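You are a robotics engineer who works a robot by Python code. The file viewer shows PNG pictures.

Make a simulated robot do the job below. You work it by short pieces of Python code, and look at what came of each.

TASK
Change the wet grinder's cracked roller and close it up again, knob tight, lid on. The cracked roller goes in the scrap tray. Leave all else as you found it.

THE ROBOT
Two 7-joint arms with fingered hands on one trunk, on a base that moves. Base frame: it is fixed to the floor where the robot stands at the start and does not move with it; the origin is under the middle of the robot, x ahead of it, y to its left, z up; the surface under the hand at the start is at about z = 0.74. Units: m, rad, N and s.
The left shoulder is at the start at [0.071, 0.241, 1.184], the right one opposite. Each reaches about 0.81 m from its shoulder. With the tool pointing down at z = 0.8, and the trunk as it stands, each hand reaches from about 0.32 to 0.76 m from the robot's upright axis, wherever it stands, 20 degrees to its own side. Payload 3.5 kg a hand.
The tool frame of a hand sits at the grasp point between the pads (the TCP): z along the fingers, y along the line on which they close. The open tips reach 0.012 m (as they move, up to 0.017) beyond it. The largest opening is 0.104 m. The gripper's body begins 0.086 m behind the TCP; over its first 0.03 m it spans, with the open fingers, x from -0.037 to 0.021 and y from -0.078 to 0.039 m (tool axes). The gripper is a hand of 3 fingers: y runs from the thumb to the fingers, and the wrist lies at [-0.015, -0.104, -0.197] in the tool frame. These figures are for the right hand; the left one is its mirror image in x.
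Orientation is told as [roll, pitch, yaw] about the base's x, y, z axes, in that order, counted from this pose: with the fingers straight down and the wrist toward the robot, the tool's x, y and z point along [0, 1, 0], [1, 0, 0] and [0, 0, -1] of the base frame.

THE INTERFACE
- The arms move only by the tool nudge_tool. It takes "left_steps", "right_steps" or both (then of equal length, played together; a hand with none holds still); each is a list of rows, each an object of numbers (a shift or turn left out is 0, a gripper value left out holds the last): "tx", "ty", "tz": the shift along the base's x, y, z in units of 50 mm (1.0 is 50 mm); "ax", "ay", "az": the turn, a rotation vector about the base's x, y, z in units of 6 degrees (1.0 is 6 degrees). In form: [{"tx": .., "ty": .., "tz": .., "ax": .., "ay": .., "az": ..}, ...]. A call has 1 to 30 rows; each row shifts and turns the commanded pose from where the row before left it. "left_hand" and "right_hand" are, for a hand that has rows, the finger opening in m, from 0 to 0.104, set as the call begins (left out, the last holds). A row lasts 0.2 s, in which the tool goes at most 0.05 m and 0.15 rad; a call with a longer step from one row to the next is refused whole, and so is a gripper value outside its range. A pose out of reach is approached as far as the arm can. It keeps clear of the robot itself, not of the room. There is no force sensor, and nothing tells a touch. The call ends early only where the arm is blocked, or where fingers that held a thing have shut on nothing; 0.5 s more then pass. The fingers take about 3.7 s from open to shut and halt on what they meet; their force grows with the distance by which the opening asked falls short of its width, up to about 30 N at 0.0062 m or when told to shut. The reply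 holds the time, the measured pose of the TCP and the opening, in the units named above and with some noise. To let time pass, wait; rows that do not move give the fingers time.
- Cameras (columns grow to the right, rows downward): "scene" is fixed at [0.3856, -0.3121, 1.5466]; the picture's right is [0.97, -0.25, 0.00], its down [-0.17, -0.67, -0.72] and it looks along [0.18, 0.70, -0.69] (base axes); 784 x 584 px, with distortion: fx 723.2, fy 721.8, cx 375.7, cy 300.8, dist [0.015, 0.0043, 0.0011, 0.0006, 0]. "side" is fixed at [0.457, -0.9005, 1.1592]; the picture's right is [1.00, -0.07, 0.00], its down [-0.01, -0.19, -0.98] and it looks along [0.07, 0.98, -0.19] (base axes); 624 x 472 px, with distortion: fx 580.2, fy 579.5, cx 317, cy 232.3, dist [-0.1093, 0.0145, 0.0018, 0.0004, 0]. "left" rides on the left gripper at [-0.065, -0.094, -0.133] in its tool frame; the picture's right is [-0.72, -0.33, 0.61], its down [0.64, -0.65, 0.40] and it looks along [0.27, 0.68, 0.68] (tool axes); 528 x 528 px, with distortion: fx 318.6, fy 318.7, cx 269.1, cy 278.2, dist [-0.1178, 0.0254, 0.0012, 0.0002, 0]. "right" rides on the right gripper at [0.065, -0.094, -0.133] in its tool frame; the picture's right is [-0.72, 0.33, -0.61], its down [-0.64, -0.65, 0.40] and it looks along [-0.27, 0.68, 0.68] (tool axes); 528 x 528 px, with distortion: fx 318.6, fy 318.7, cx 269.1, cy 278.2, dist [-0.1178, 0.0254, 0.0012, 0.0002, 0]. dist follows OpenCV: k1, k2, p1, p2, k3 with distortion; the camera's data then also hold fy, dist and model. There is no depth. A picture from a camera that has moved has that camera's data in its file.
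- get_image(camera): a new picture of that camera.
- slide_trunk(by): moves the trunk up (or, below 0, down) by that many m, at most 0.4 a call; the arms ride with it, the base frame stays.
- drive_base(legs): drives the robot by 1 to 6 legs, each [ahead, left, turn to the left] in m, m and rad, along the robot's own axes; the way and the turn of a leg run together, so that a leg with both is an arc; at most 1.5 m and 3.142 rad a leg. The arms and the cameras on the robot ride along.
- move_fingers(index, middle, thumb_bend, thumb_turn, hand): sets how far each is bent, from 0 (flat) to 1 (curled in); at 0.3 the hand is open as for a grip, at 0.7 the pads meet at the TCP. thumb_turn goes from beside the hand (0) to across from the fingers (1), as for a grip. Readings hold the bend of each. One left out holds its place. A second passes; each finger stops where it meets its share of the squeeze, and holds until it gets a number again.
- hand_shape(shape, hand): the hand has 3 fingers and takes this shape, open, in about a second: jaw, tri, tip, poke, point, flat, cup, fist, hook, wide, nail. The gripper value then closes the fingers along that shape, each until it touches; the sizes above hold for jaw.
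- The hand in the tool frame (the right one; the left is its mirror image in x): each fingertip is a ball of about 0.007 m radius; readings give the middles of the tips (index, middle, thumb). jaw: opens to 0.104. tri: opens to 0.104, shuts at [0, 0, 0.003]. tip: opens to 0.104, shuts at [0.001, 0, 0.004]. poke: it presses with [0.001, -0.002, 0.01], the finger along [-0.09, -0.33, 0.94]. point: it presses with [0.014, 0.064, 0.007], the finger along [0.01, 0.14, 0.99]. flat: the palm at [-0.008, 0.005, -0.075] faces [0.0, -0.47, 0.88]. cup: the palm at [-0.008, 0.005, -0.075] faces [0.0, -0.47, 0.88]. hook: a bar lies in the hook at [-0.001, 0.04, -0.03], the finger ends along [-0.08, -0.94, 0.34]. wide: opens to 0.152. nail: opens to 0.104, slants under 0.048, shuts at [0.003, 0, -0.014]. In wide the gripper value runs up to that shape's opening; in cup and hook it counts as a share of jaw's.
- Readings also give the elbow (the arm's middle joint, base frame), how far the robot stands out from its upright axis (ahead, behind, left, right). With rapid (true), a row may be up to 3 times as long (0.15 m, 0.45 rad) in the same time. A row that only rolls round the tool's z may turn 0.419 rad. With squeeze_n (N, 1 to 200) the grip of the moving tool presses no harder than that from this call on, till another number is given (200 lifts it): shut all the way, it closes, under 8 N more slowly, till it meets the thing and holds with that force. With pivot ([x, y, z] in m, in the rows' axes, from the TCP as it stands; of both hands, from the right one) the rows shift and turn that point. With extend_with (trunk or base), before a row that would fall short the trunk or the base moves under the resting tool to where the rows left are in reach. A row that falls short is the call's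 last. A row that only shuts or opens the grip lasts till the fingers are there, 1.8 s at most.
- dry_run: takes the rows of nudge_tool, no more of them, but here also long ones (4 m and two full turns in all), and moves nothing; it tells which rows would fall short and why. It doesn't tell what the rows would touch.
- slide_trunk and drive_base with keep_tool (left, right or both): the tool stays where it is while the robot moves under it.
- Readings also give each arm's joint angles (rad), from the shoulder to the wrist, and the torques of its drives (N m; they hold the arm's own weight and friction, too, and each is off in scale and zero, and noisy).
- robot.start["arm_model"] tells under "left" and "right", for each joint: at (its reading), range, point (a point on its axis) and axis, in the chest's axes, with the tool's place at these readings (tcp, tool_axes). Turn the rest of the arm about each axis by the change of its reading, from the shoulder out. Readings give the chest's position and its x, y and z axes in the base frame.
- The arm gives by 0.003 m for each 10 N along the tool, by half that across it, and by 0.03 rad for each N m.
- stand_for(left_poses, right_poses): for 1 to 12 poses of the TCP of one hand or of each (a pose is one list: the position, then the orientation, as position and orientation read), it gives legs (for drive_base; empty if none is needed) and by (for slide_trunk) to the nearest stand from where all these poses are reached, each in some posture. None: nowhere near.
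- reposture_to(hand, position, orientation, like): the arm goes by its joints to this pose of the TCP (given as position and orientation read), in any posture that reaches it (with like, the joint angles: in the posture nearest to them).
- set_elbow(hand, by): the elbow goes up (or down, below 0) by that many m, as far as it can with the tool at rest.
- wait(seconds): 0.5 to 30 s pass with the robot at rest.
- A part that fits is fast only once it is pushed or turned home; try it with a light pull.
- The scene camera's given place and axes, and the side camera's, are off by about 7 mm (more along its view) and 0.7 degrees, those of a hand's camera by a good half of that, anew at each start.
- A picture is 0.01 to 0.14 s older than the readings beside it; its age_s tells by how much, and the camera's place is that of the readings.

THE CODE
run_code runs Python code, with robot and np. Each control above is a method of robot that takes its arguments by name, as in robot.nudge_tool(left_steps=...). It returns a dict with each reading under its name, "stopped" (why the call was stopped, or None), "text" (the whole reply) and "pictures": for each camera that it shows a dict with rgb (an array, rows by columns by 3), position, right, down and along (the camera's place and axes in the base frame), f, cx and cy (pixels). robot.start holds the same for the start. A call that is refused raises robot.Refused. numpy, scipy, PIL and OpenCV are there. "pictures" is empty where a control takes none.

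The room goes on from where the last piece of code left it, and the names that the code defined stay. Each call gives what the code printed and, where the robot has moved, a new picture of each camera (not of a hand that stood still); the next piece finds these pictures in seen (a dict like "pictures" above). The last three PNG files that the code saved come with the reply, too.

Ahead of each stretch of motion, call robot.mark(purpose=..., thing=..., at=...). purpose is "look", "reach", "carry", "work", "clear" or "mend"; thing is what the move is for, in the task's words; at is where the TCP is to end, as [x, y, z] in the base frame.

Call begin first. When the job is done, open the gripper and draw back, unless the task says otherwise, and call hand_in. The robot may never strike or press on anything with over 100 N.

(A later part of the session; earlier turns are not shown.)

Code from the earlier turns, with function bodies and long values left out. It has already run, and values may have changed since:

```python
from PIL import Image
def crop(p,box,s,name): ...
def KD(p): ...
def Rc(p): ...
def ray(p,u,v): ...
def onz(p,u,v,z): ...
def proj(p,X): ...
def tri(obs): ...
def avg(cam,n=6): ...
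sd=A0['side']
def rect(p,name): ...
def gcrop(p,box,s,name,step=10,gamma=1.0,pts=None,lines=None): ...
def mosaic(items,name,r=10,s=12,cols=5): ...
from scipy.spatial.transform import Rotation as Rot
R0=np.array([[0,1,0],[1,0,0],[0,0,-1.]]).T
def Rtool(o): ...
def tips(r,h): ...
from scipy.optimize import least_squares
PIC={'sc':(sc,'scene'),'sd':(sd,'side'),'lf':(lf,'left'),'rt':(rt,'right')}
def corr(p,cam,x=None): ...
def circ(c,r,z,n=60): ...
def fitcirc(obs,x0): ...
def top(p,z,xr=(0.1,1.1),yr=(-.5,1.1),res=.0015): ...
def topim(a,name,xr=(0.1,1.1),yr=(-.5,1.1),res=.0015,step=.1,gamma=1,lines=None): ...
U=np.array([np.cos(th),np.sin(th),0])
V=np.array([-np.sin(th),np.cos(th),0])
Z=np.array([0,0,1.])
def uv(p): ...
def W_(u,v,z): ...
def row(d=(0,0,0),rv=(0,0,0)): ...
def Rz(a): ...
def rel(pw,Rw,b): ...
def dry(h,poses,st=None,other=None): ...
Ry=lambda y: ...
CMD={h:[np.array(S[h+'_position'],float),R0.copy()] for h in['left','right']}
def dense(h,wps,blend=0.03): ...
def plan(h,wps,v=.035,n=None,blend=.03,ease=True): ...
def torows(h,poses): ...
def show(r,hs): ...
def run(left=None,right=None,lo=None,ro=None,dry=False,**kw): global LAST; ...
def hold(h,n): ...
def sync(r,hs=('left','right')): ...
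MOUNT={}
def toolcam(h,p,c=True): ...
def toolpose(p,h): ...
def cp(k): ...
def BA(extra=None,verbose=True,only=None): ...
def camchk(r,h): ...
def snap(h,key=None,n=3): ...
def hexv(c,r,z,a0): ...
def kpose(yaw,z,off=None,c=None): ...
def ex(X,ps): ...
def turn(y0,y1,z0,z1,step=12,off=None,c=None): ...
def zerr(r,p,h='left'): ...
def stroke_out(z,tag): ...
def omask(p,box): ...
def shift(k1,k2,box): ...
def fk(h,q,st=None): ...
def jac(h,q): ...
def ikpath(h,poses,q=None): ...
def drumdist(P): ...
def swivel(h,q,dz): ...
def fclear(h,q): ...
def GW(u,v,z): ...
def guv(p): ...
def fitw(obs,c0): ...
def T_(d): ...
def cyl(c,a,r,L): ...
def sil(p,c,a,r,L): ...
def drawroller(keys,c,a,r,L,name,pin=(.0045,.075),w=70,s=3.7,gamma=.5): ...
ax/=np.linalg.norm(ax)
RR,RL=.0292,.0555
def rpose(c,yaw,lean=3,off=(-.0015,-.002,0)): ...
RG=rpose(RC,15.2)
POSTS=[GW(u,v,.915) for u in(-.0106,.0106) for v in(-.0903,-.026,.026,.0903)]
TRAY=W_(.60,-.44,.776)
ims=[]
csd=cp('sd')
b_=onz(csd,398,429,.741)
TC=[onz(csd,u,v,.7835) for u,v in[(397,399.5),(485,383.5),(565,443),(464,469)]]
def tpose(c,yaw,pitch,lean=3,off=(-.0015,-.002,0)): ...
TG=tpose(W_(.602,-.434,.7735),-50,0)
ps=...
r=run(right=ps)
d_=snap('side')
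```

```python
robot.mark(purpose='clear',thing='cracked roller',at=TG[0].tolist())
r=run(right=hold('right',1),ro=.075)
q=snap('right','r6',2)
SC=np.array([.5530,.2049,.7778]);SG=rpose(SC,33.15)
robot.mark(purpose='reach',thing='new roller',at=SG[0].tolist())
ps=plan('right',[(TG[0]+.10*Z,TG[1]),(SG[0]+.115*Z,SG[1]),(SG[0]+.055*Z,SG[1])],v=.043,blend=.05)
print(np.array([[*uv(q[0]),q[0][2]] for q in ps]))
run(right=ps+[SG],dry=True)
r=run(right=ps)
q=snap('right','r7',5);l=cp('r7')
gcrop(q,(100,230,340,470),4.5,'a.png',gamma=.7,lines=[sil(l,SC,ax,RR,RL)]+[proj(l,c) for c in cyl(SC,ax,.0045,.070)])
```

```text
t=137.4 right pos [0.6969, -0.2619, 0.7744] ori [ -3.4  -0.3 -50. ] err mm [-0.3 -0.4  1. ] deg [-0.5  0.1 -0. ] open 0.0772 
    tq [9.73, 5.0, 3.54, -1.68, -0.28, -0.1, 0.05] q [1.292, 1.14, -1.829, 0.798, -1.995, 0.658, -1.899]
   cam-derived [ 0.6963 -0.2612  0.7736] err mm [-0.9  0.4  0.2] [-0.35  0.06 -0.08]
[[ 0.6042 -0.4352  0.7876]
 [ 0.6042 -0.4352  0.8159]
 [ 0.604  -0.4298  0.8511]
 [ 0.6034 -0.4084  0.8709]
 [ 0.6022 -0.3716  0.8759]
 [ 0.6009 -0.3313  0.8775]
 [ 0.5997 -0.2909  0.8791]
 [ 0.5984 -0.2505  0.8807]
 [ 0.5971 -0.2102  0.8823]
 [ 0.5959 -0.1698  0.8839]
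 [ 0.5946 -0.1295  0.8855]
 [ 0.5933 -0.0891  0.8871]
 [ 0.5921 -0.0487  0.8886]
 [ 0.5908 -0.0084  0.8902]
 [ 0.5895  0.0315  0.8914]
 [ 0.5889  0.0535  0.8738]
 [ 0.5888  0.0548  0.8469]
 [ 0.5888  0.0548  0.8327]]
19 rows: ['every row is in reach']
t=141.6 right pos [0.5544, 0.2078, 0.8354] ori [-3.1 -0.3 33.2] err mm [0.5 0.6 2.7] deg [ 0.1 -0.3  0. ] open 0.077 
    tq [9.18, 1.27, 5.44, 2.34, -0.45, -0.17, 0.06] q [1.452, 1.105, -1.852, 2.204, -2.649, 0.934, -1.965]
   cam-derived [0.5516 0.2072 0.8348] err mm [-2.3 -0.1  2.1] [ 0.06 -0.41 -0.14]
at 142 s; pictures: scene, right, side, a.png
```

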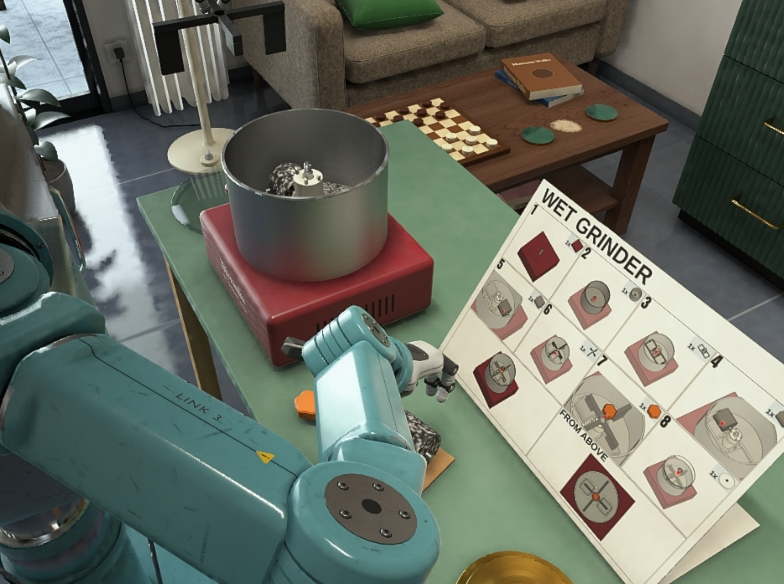

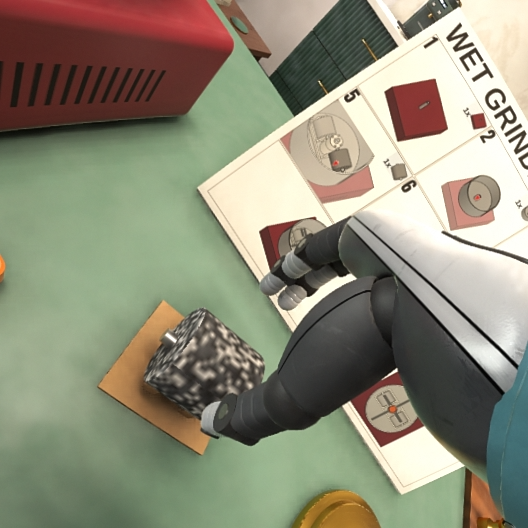

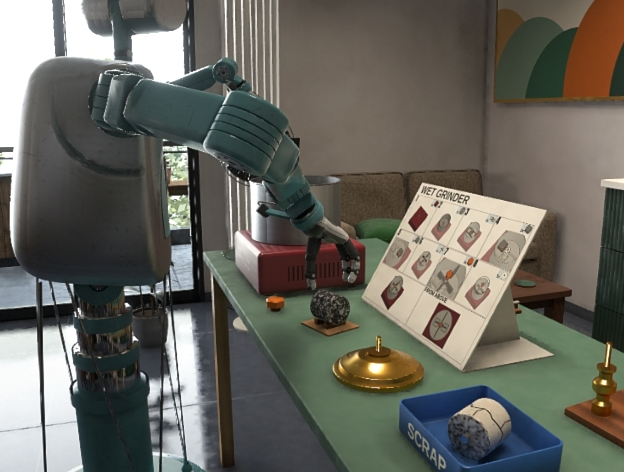

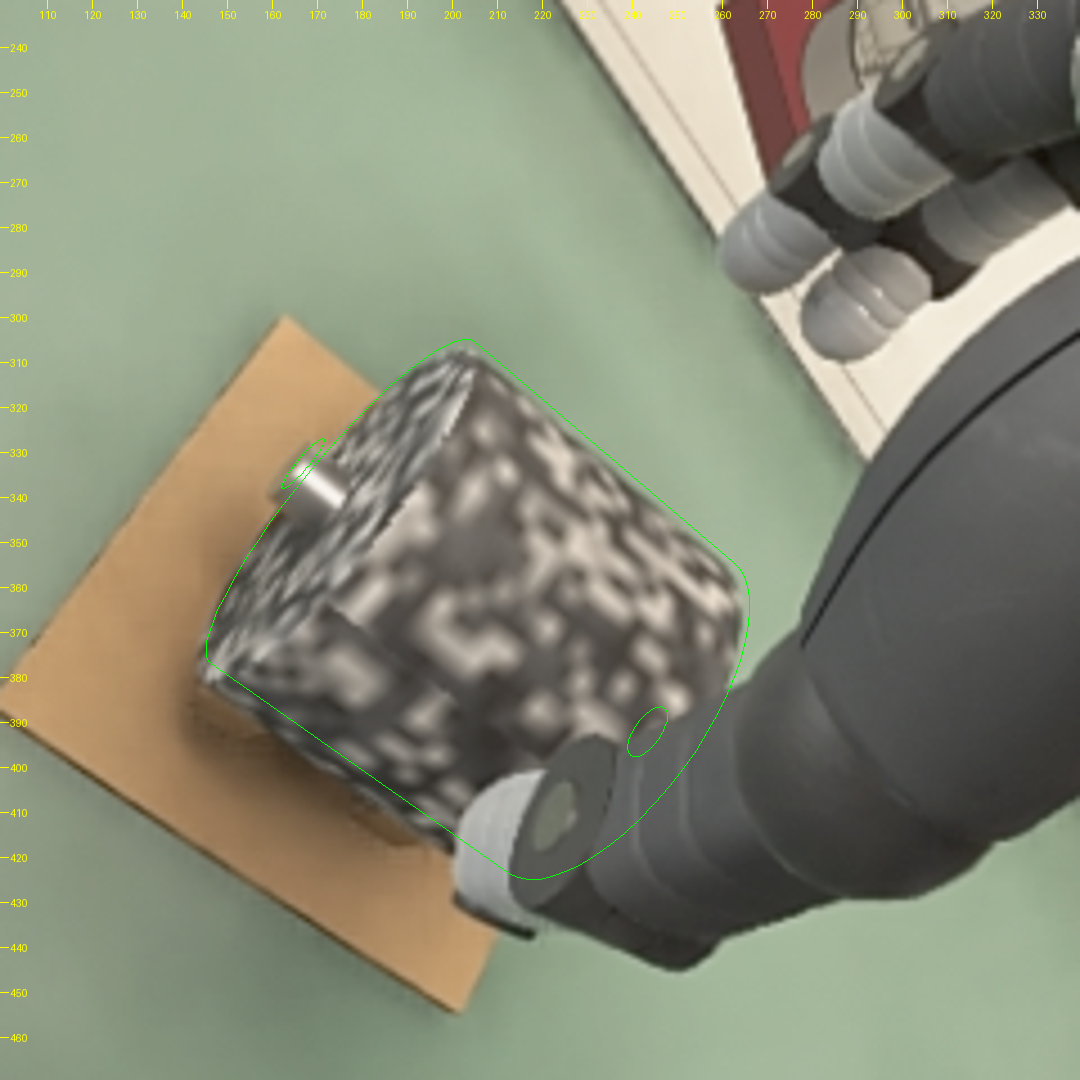

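```python
CMD['right'][0]=CMD['right'][0]+np.array([0,.0003,.002])
r=run(right=plan('right',[SG],n=4))
q=snap('right','r8',5)
tcR=toolcam('right',q)
Rrel=RG[1].T@V;c_t=np.array([-.0015,-.002,0])
def cmp(keys,name,box=(160,250,330,420),s=4.5,c=None,a=None):
    ims=[];c=c_t if c is None else c;a=Rrel if a is None else a
    for k in keys:
        gcrop(PIC[k][0],box,s,'/tmp/t.bmp',gamma=.55,lines=[sil(tcR,c,a,RR,RL),proj(tcR,cyl(c,a,RR,RL)[1]),proj(tcR,cyl(c,a,.0045,.07)[1])]);ims.append(np.array(Image.open('/tmp/t.bmp')))
    Image.fromarray(np.hstack(ims)).save(name)
cmp(['r4','r8'],'a.png')
```

```text
t=143.0 right pos [0.5535, 0.2081, 0.7769] ori [-3.1 -0.2 33.2] err mm [-0.4  0.9 -0.8] deg [ 0.  -0.2  0. ] open 0.077 
    tq [9.32, 2.12, 5.19, 2.76, -0.46, -0.11, 0.07] q [1.304, 1.037, -1.861, 2.072, -2.817, 0.855, -1.881]
   cam-derived [0.5537 0.2069 0.777 ] err mm [-0.2 -0.3 -0.7] [ 0.11 -0.31 -0.13]
at 143 s; pictures: scene, right, side, a.png
```

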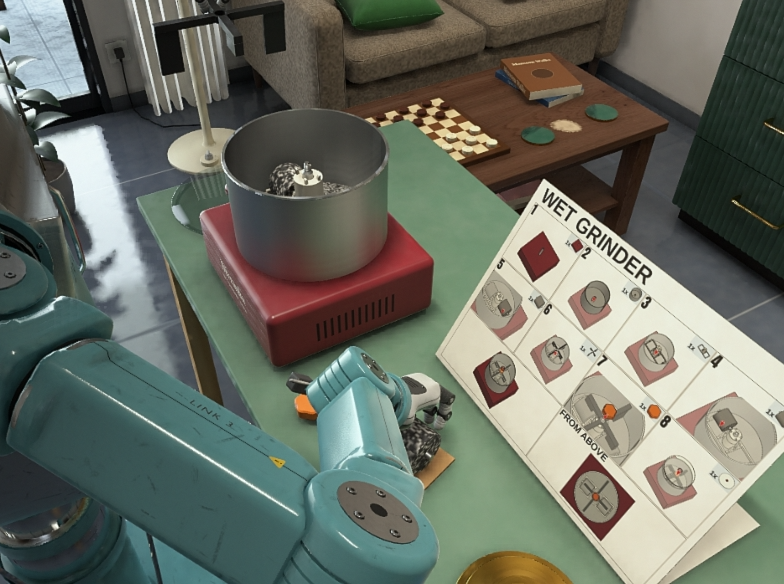

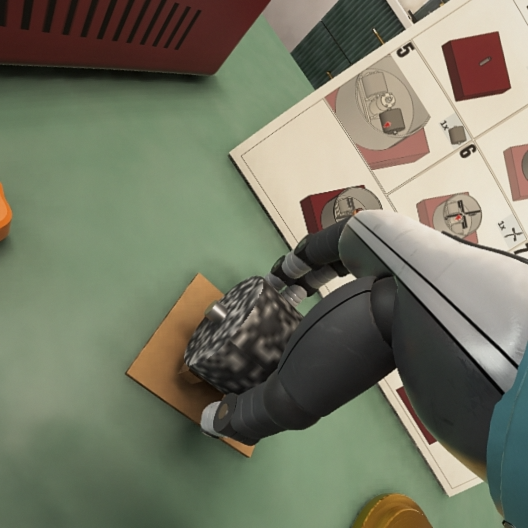

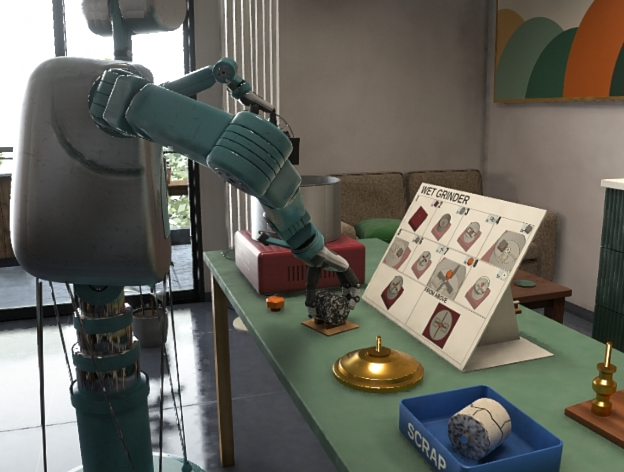

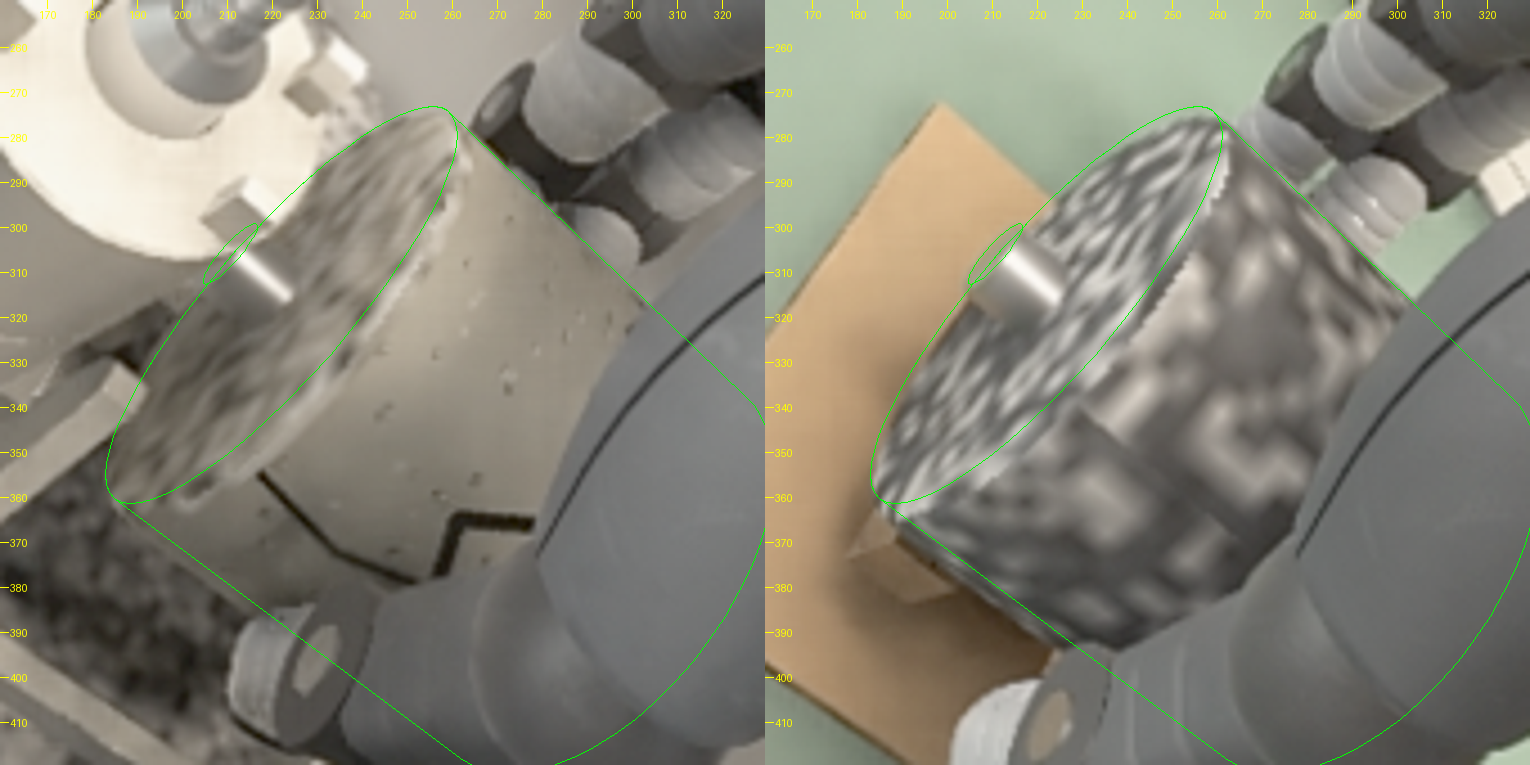

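```python
r=run(right=hold('right',1),ro=0.0);print(r['right_fingertips'])
q=snap('right','r9',3)
robot.mark(purpose='carry',thing='new roller',at=RG[0].tolist())
if not r['stopped'] and r['right_opening']>.04:
    sv=CMD['right'];ps=[(SG[0]+.005*Z,SG[1])];CMD['right']=list(ps[-1])
    ps+=plan('right',[(SG[0]+.04*Z,SG[1]),(W_(.605,.17,1.06),rpose(Z,20)[1]),(RG[0]+.162*Z-.002*V,RG[1]),(RG[0]+.075*Z-.001*V,RG[1])],v=.04,blend=.035);CMD['right']=sv
    print(np.array([guv(q[0]) for q in ps[-10:]]))
    r=run(right=ps);print(r['right_fingertips'])
    q=snap('right','r10',5);l=cp('r10')
    cmp(['r4','r10'],'a.png')
    gcrop(q,(20,190,300,470),4,'b.png',gamma=.55,pts=proj(l,POSTS))
```

```text
t=145.6 right pos [0.5547, 0.2069, 0.7775] ori [-3.1 -0.2 33.2] err mm [ 0.8 -0.3 -0.2] deg [ 0.  -0.2  0. ] open 0.0449 
    tq [11.47, 1.2, 6.43, 2.98, -0.64, -0.25, 0.01] q [1.306, 1.035, -1.861, 2.07, -2.813, 0.853, -1.883]
[[0.0064, 0.0307, 0.0037], [-0.0106, 0.0316, 0.0042], [0.0012, -0.0357, 0.0031]]
   cam-derived [0.5541 0.2075 0.7771] err mm [ 0.3  0.2 -0.6] [ 0.02 -0.2  -0.06]
[[-0.0248 -0.2573  1.0287]
 [-0.0217 -0.235   1.0536]
 [-0.0172 -0.2011  1.0601]
 [-0.0121 -0.1633  1.0602]
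 [-0.007  -0.1255  1.0603]
 [-0.0019 -0.0879  1.0601]
 [ 0.0013 -0.0632  1.0467]
 [ 0.002  -0.058   1.0135]
 [ 0.002  -0.0577  0.9868]
 [ 0.002  -0.0575  0.9734]]
t=149.6 right pos [0.5162, 0.5078, 0.9738] ori [-3.3 -0.2 15.3] err mm [1.6 0.2 0.4] deg [-0.3 -0.3  0.1] open 0.0449 
    tq [15.67, -0.22, 7.73, 0.1, -0.95, 0.25, 0.12] q [1.785, 0.002, -1.682, 1.653, -2.15, 1.567, -1.477]
[[0.0064, 0.0307, 0.0037], [-0.0106, 0.0316, 0.0042], [0.0012, -0.0357, 0.0031]]
   cam-derived [0.5154 0.5064 0.9722] err mm [ 0.8 -1.3 -1.2] [-0.31 -0.19 -0.07]
at 150 s; pictures: scene, right, side, a.png, b.png
```

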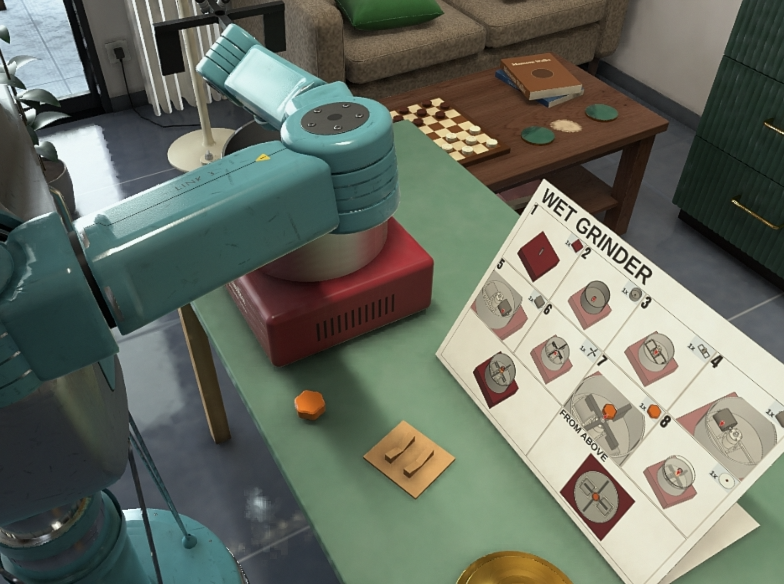

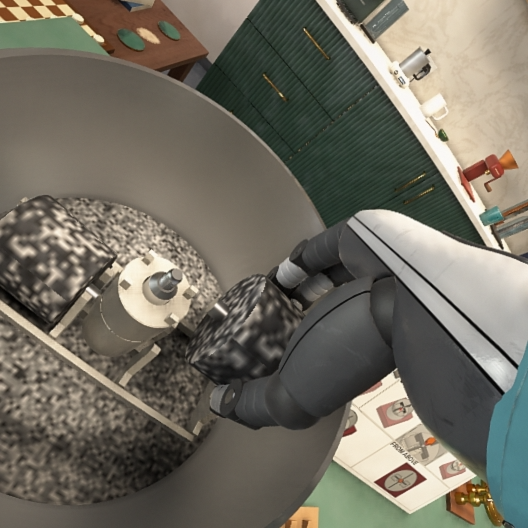

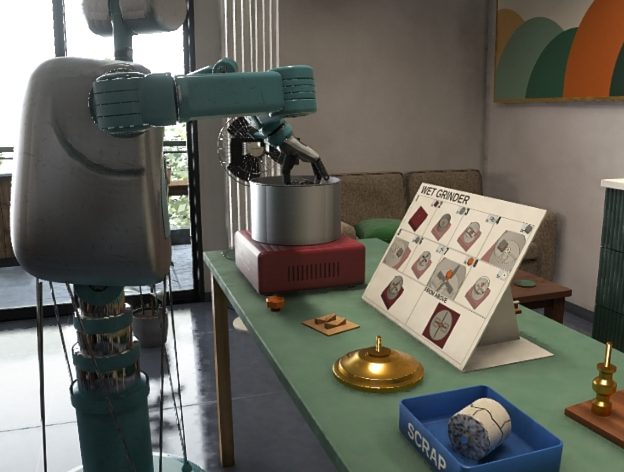

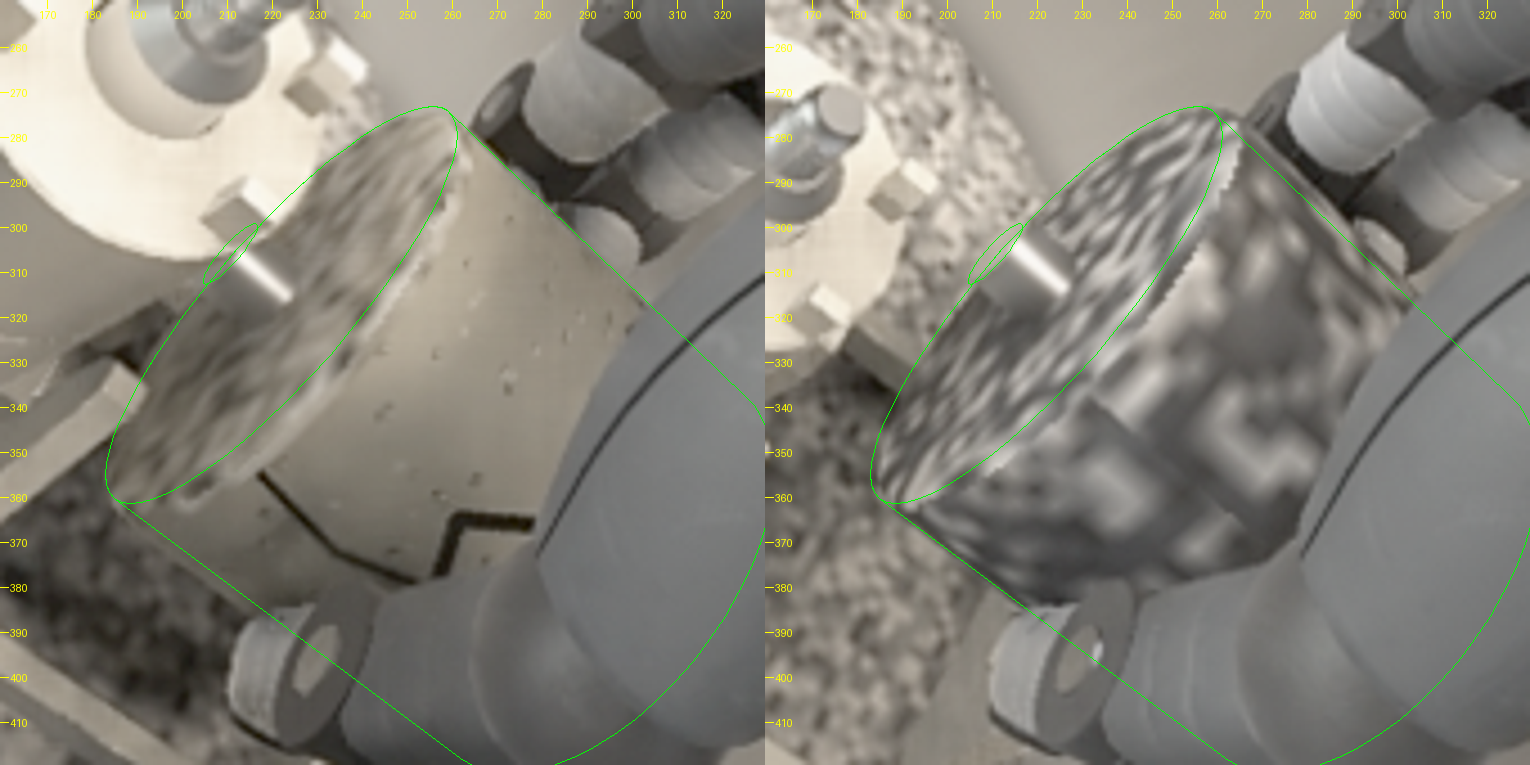

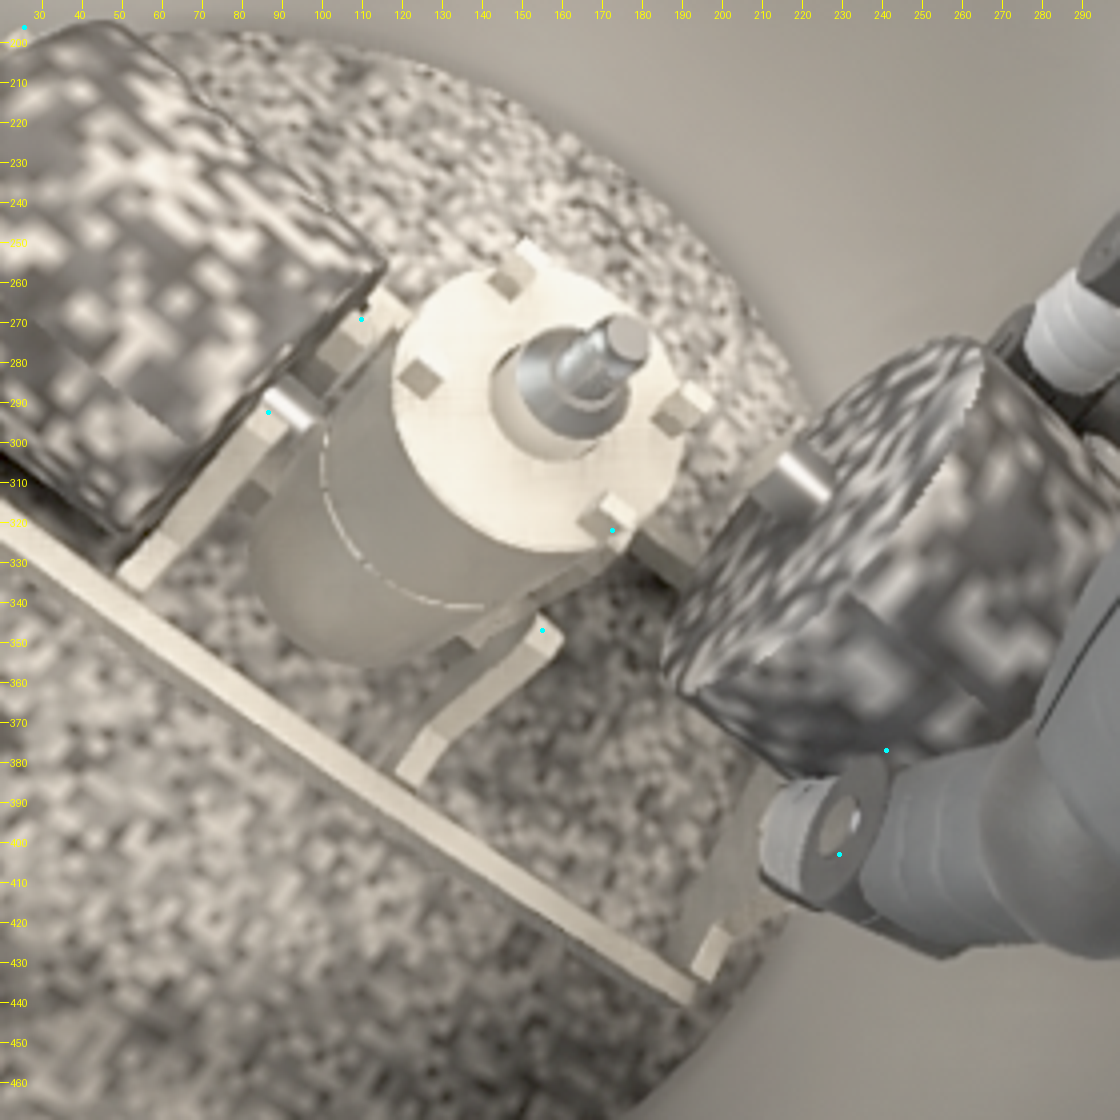

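```python
def camat(h,p,R,pic):
    q=dict(pic);q['position']=p+R@MOUNT[h][0];q['right'],q['down'],q['along']=MOUNT[h][1]@R.T;return corr(q,h)
F={'stud':dict(r2=(282,196),r4=(224,243),r10=(176.5,274)),
'post':dict(r2=(227.3,320.5),r4=(191.8,336.3),r10=(160.3,349)),
'pegNL':dict(r2=(202.5,221.8),r4=(159.5,261.5),r10=(124.3,289.3)),
'rail':dict(r2=(85,302.5),r4=(72,322),r10=(54,337)),
'rail2':dict(r2=(175,371.5),r4=(149,379),r10=(123.3,386.3))}
mosaic([(n+' '+k,PIC[k][0],*q) for k in['r2','r4','r10'] for n,d in F.items() for q in[d[k]]],'a.png',r=12,s=11)
```

```text
at 150 s; pictures: a.png
```

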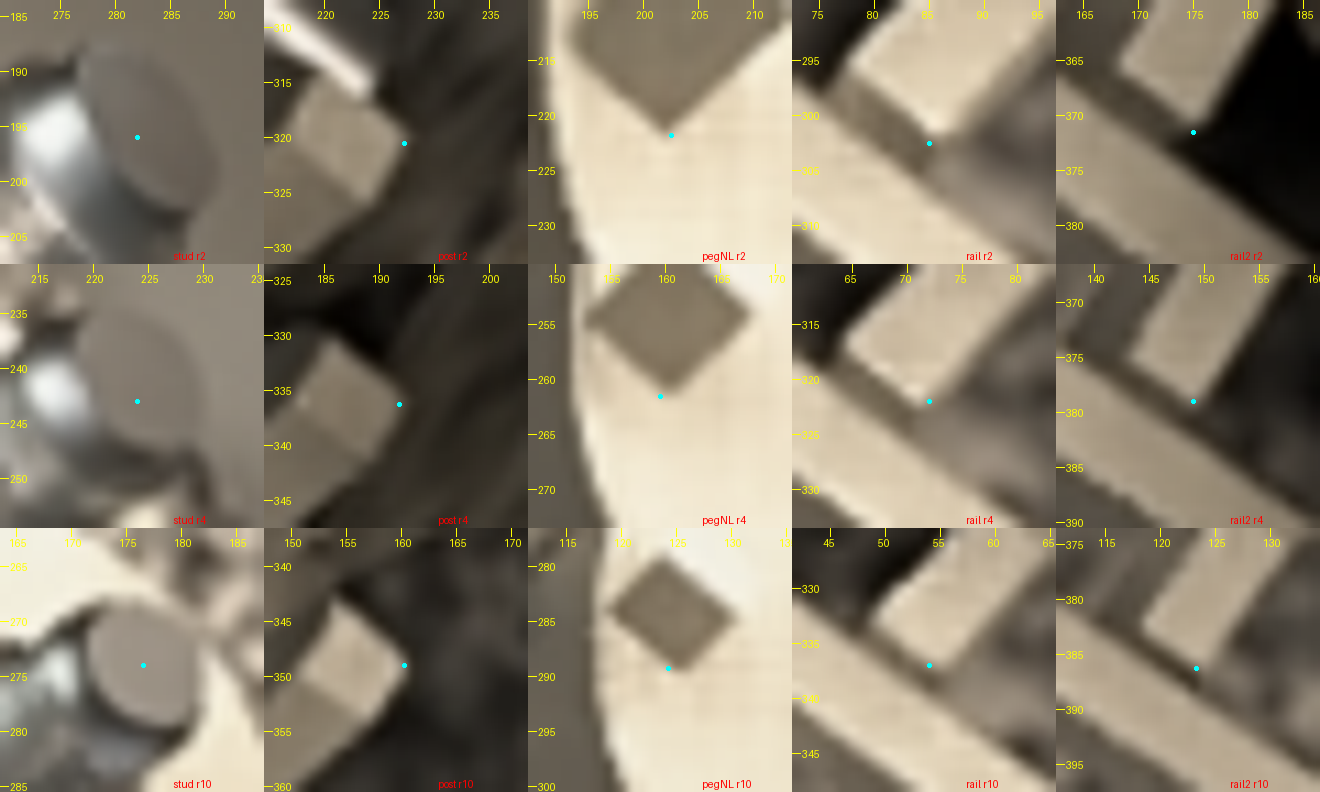

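```python
F={'stud':dict(r2=(283,195.3),r4=(224.3,241.3),r10=(176.7,273.8)),
'post':dict(r2=(227.3,320),r4=(192,336),r10=(160.7,349.3)),
'pegNL':dict(r2=(202,222),r4=(160.3,261.8),r10=(125.2,290)),
'rail':dict(r2=(85.7,302.3),r4=(71.7,322.6),r10=(54.7,338)),
'rail2':dict(r2=(175.3,371),r4=(149.3,379.5),r10=(123.6,386.8))}
cams0={'r2':camat('right',RG[0],RG[1],q),'r4':camat('right',RG[0]+.036*Z,RG[1],q)}
FX={n:tri([(cams0[k],*d[k]) for k in cams0]) for n,d in F.items()}
for n in FX: print(n,guv(FX[n][0]),FX[n][1])
def f(x):
    c=camat('right',RG[0]+x[0]*U+x[1]*V+x[2]*Z,Rot.from_rotvec(x[3:]).as_matrix()@RG[1],q)
    return np.r_[np.concatenate([proj(c,FX[n][0])[0]-F[n]['r10'] for n in F])/.4,x[3:]/.002,(x[2]-.0746)/.001]
s=least_squares(f,[0,0,.075,0,0,0],x_scale=.01);print(s.x*1000,s.fun.round(1))
```

```text
stud [ 0.0016 -0.0017  0.9737] [0.0001, 0.0001]
post [-0.0045 -0.0319  0.9054] [0.0004, 0.0004]
pegNL [-0.0094  0.0111  0.9479] [0.0001, 0.0001]
rail [-0.028   0.0236  0.8709] [0.0002, 0.0002]
rail2 [-0.0276 -0.0332  0.8712] [0.0003, 0.0003]
[ 1.4089 -2.6948 74.1604 -0.5395 -1.6809 -0.6662] [-0.3  0.3 -0.9  1.  -0.6 -0.1  0.3 -1.9  1.9  0.8 -0.3 -0.8 -0.3 -0.4]
at 150 s; pictures: none, as the robot has not moved
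```

```python
F['stud'].update(r1=(128.5,316));F['rail2'].update(r1=(96.8,396.5));F['rail'].update(r1=(42,358));F['pegNL'].update(r1=(92.5,326));F['post'].update(r1=(125,368))
s23=shift('r2','r3',(190,170,300,260));s23b=shift('r2','r3',(70,230,150,310));print(s23,s23b)
PR={'stud':([0,0,.975],[.0005,.0005,.002]),'post':([-.008,-.0288,.914],[.001,.001,.0015]),'pegNL':([-.0125,.012,.954],[.002,.002,.002]),'rail':([-.033,.0235,.884],[.002,.001,.003]),'rail2':([-.033,-.0288,.884],[.002,.001,.003])}
def relfit(KS):
    ks=list(KS);ns=list(F)
    def f(x):
        Xs=x[6*len(ks):].reshape(-1,3);r=[]
        for i,k in enumerate(ks):
            y=x[6*i:6*i+6];c=camat('right',RG[0]+y[0]*U+y[1]*V+y[2]*Z,Rot.from_rotvec(y[3:]).as_matrix()@RG[1],q)
            for n,Xn in zip(ns,Xs):
                if k in F[n]: r+=list((proj(c,GW(*Xn))[0]-F[n][k])/.4)
            r+=list((y[3:]-np.radians([-.2,-.15,-.15]))/.002)+list((y[:3]-KS[k])/.0012)
        for n,Xn in zip(ns,Xs): r+=list((Xn-PR[n][0])/PR[n][1])
        d=dict(zip(ns,Xs));r+=[(d['rail'][2]-d['rail2'][2])/.0002,(d['rail'][0]-d['rail2'][0])/.0002,(d['post'][1]-d['rail2'][1])/.0002]
        return np.array(r)
    x0=np.r_[np.concatenate([np.r_[KS[k],0,0,0] for k in ks]),np.concatenate([PR[n][0] for n in ns])]
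    s=least_squares(f,x0,x_scale=.01);print(s.cost)
    for i,k in enumerate(ks): print(k,(s.x[6*i:6*i+3]*1000).round(1),np.degrees(s.x[6*i+3:6*i+6]).round(2))
    print(s.x[6*len(ks):].reshape(-1,3))
KS=dict(r1=[.0006,-.0005,.147],r2=[0,0,0],r4=[0,0,.036],r10=[.0006,-.0015,.075])
relfit(KS)
```

```text
[ 0.5374 -1.3485] [-1.898   1.3958]
10.366169784822064
r1 [ -0.1  -0.5 146.9] [-0.26 -0.14 -0.09]
r2 [1.1 0.7 1. ] [-0.22 -0.16 -0.14]
r4 [-0.1  0.8 36.8] [-0.16 -0.12 -0.21]
r10 [ 1.1 -1.5 74.2] [-0.17 -0.14 -0.22]
[[-0.0004 -0.0002  0.9763]
 [-0.008  -0.029   0.9128]
 [-0.0115  0.0122  0.9518]
 [-0.0319  0.0238  0.8845]
 [-0.0317 -0.029   0.8846]]
at 150 s; pictures: none, as the robot has not moved
```

```python
RN=RG[0]-.0012*U+.001*V
r=run(right=[(RN+z*Z,RG[1]) for z in(.068,.056,.045,.037)])
q=snap('right','r11',4)
print(shift('r4','r11',(140,215,215,290)),shift('r4','r11',(60,250,130,330)),shift('r4','r11',(140,345,178,385)))
cmp(['r4','r11'],'a.png',box=(130,220,300,450),s=4.3)
```

```text
t=151.4 right pos [0.5148, 0.5093, 0.9351] ori [-3.3 -0.2 15.3] err mm [ 1.9  0.1 -0.3] deg [-0.3 -0.3  0.1] open 0.0449 
    tq [15.68, -0.43, 7.43, 0.23, -0.98, 0.25, 0.04] q [1.726, -0.014, -1.745, 1.635, -2.213, 1.524, -1.438]
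   cam-derived [0.5133 0.5082 0.9344] err mm [ 0.4 -1.  -1. ] [-0.3  -0.21 -0.  ]
[-0.0809  0.2624] [ 0.041  -0.1091] [-0.3245  0.0292]
at 151 s; pictures: scene, right, side, a.png
```

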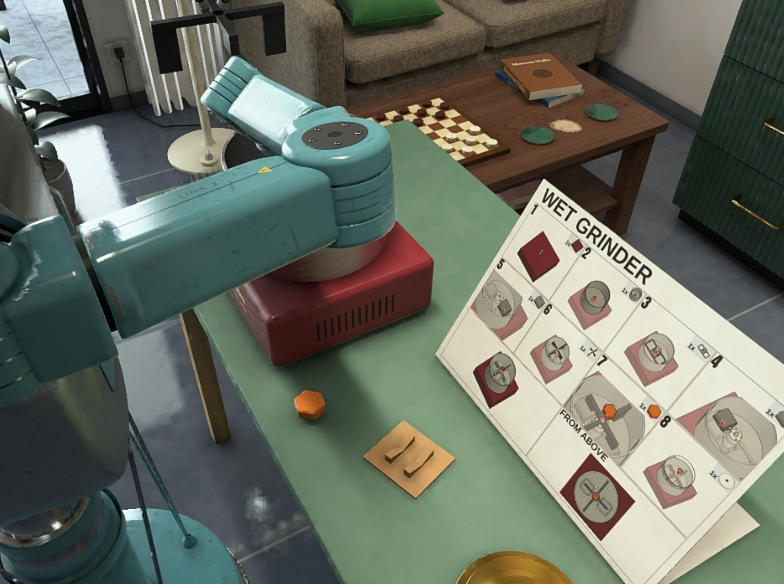

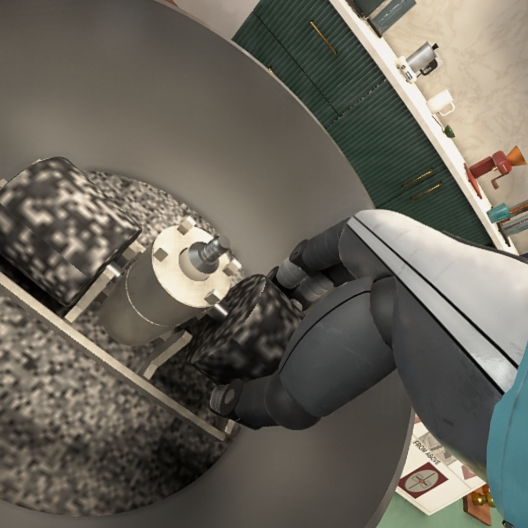

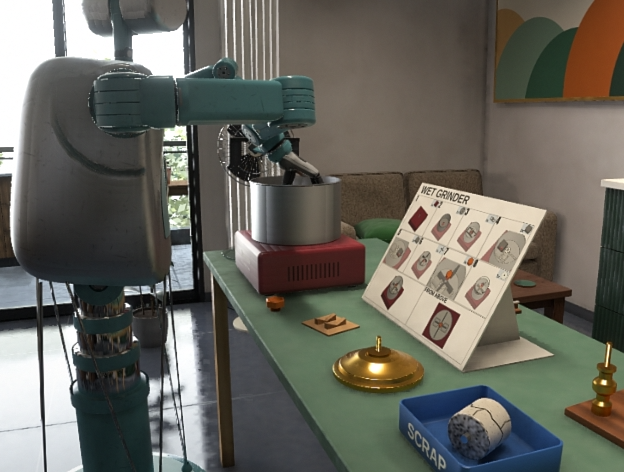

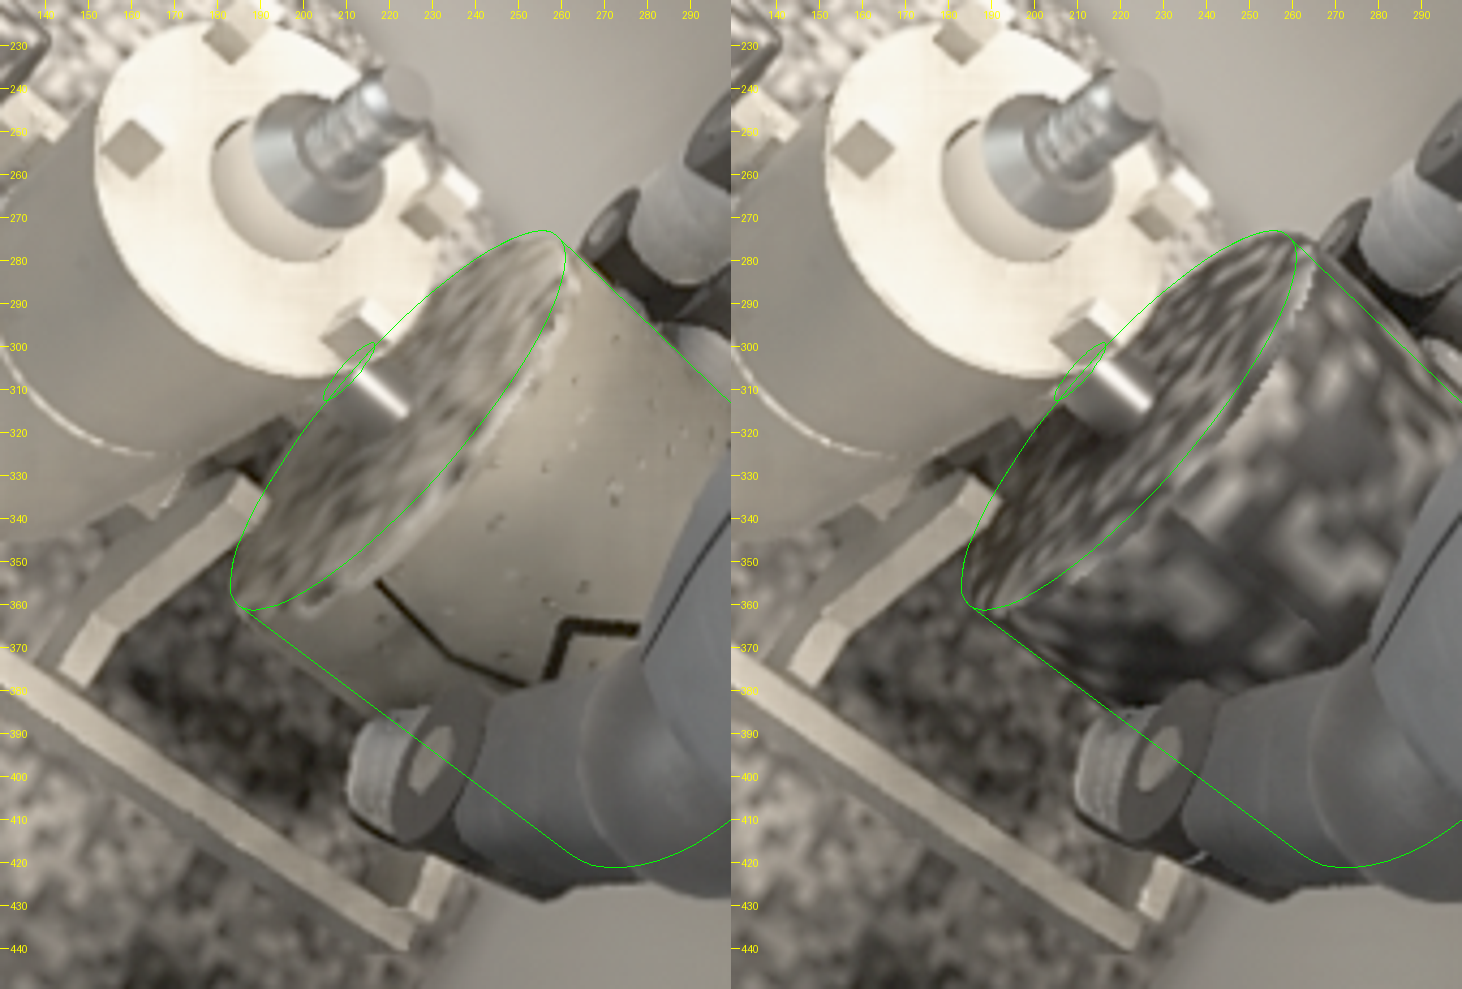

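```python
r=run(right=[(RN+z*Z,RG[1]) for z in(.030,.021,.013,.006,.001,-.002)])
q=snap('right','r12',4)
print(shift('r3','r12',(190,170,300,260)),shift('r3','r12',(70,230,150,310)))
cmp(['r3','r12'],'a.png',box=(140,240,310,440),s=4.5)
```

```text
t=153.0 right pos [0.5137, 0.5075, 0.8973] ori [-3.3 -0.2 15.3] err mm [ 0.8 -1.7  0.9] deg [-0.3 -0.3  0.1] open 0.0449 
    tq [15.03, -1.27, 7.08, 0.15, -1.09, 0.15, -0.01] q [1.662, -0.028, -1.808, 1.604, -2.278, 1.475, -1.403]
   cam-derived [0.5138 0.5086 0.8954] err mm [ 0.8 -0.7 -1. ] [-0.31 -0.15 -0.16]
[ 5.685  -4.1199] [ 4.323  -5.1265]
at 153 s; pictures: scene, right, side, a.png
```

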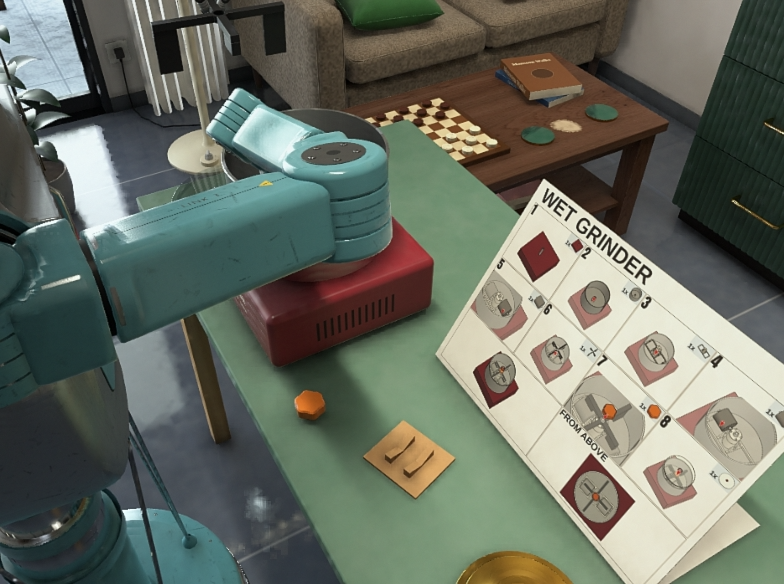

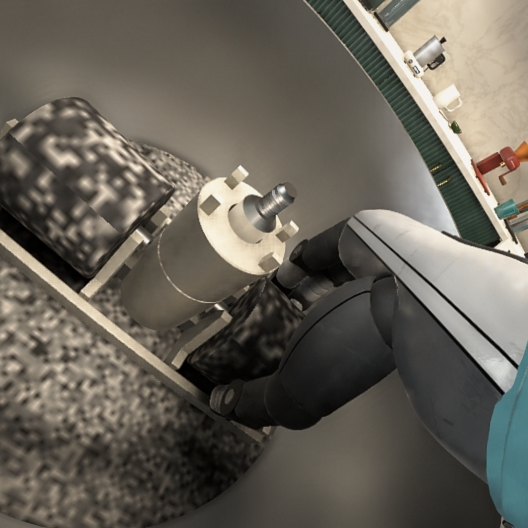

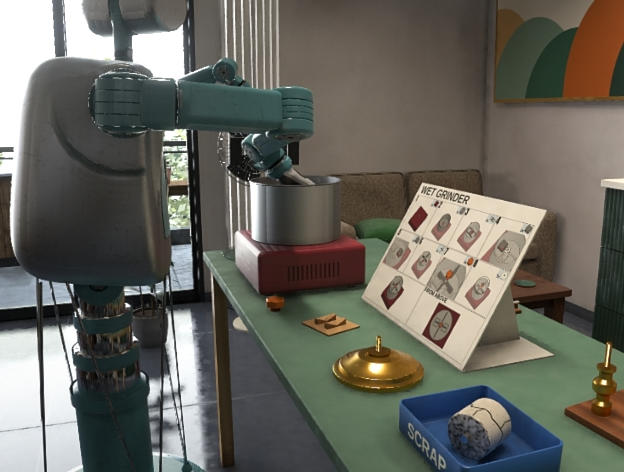

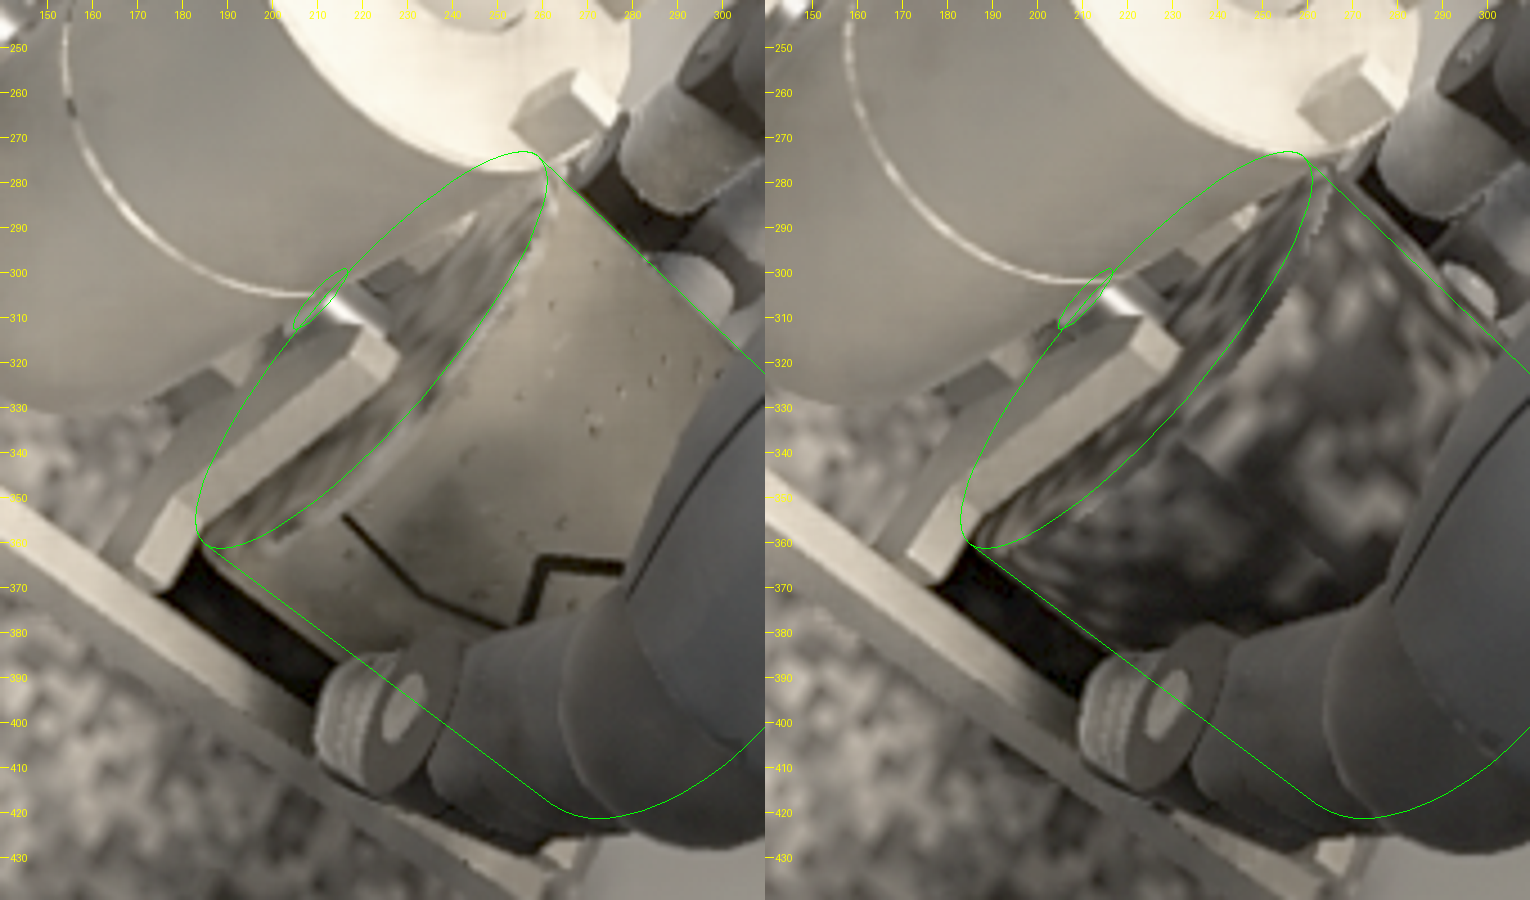

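```python
robot.mark(purpose='work',thing='new roller',at=(RN-.0045*Z).tolist())
r=run(right=[(RN-.0045*Z,RG[1])])
q=snap('right','r13',3);print(shift('r12','r13',(190,170,300,260)))
RREST=(W_(.56,-.03,1.02),Ry(22))
robot.mark(purpose='clear',thing='new roller',at=RREST[0].tolist())
r=run(right=[(RN-.002*Z,RG[1])]*6,ro=.076)
q=snap('right','r14',4)
print(shift('r2','r14',(190,170,300,260)),shift('r2','r14',(70,230,150,310)))
cmp(['r2','r14'],'a.png',box=(140,240,310,440),s=4.5)
p=snap('left','w6',4);print('wiper shift in hand',shift('w5','w6',(440,195,475,235)),shift('w5','w6',(310,280,365,335)))
```

```text
t=153.6 right pos [0.5142, 0.5091, 0.8956] ori [-3.3 -0.2 15.3] err mm [ 1.3 -0.1  1.7] deg [-0.2 -0.2  0.1] open 0.0448 
    tq [13.84, -1.59, 6.35, 0.05, -0.86, 0.09, 0.07] q [1.66, -0.03, -1.81, 1.6, -2.279, 1.471, -1.403]
   cam-derived [0.5138 0.5088 0.8942] err mm [ 0.9 -0.4  0.3] [-0.18 -0.24 -0.08]
[ 0.8403 -0.859 ]
t=155.0 right pos [0.5135, 0.508, 0.8963] ori [-3.3 -0.2 15.3] err mm [ 0.6 -1.2 -0.1] deg [-0.3 -0.3  0.1] open 0.0768 
    tq [13.61, -1.0, 6.05, 0.45, -0.58, 0.15, 0.03] q [1.662, -0.026, -1.81, 1.606, -2.278, 1.473, -1.403]
   cam-derived [0.5133 0.5089 0.8956] err mm [ 0.4 -0.4 -0.8] [-0.31 -0.16 -0.18]
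[ 4.7607 -7.3604] [ 2.6033 -6.4983]
   cam-derived [0.4099 0.8584 1.0938] err mm [ 0.4  1.  -1.2] [ 0.15 -0.18  0.3 ]
wiper shift in hand [ 1.3138 -0.1849] [0.981  0.3243]
at 155 s; pictures: scene, right, side, a.png
```

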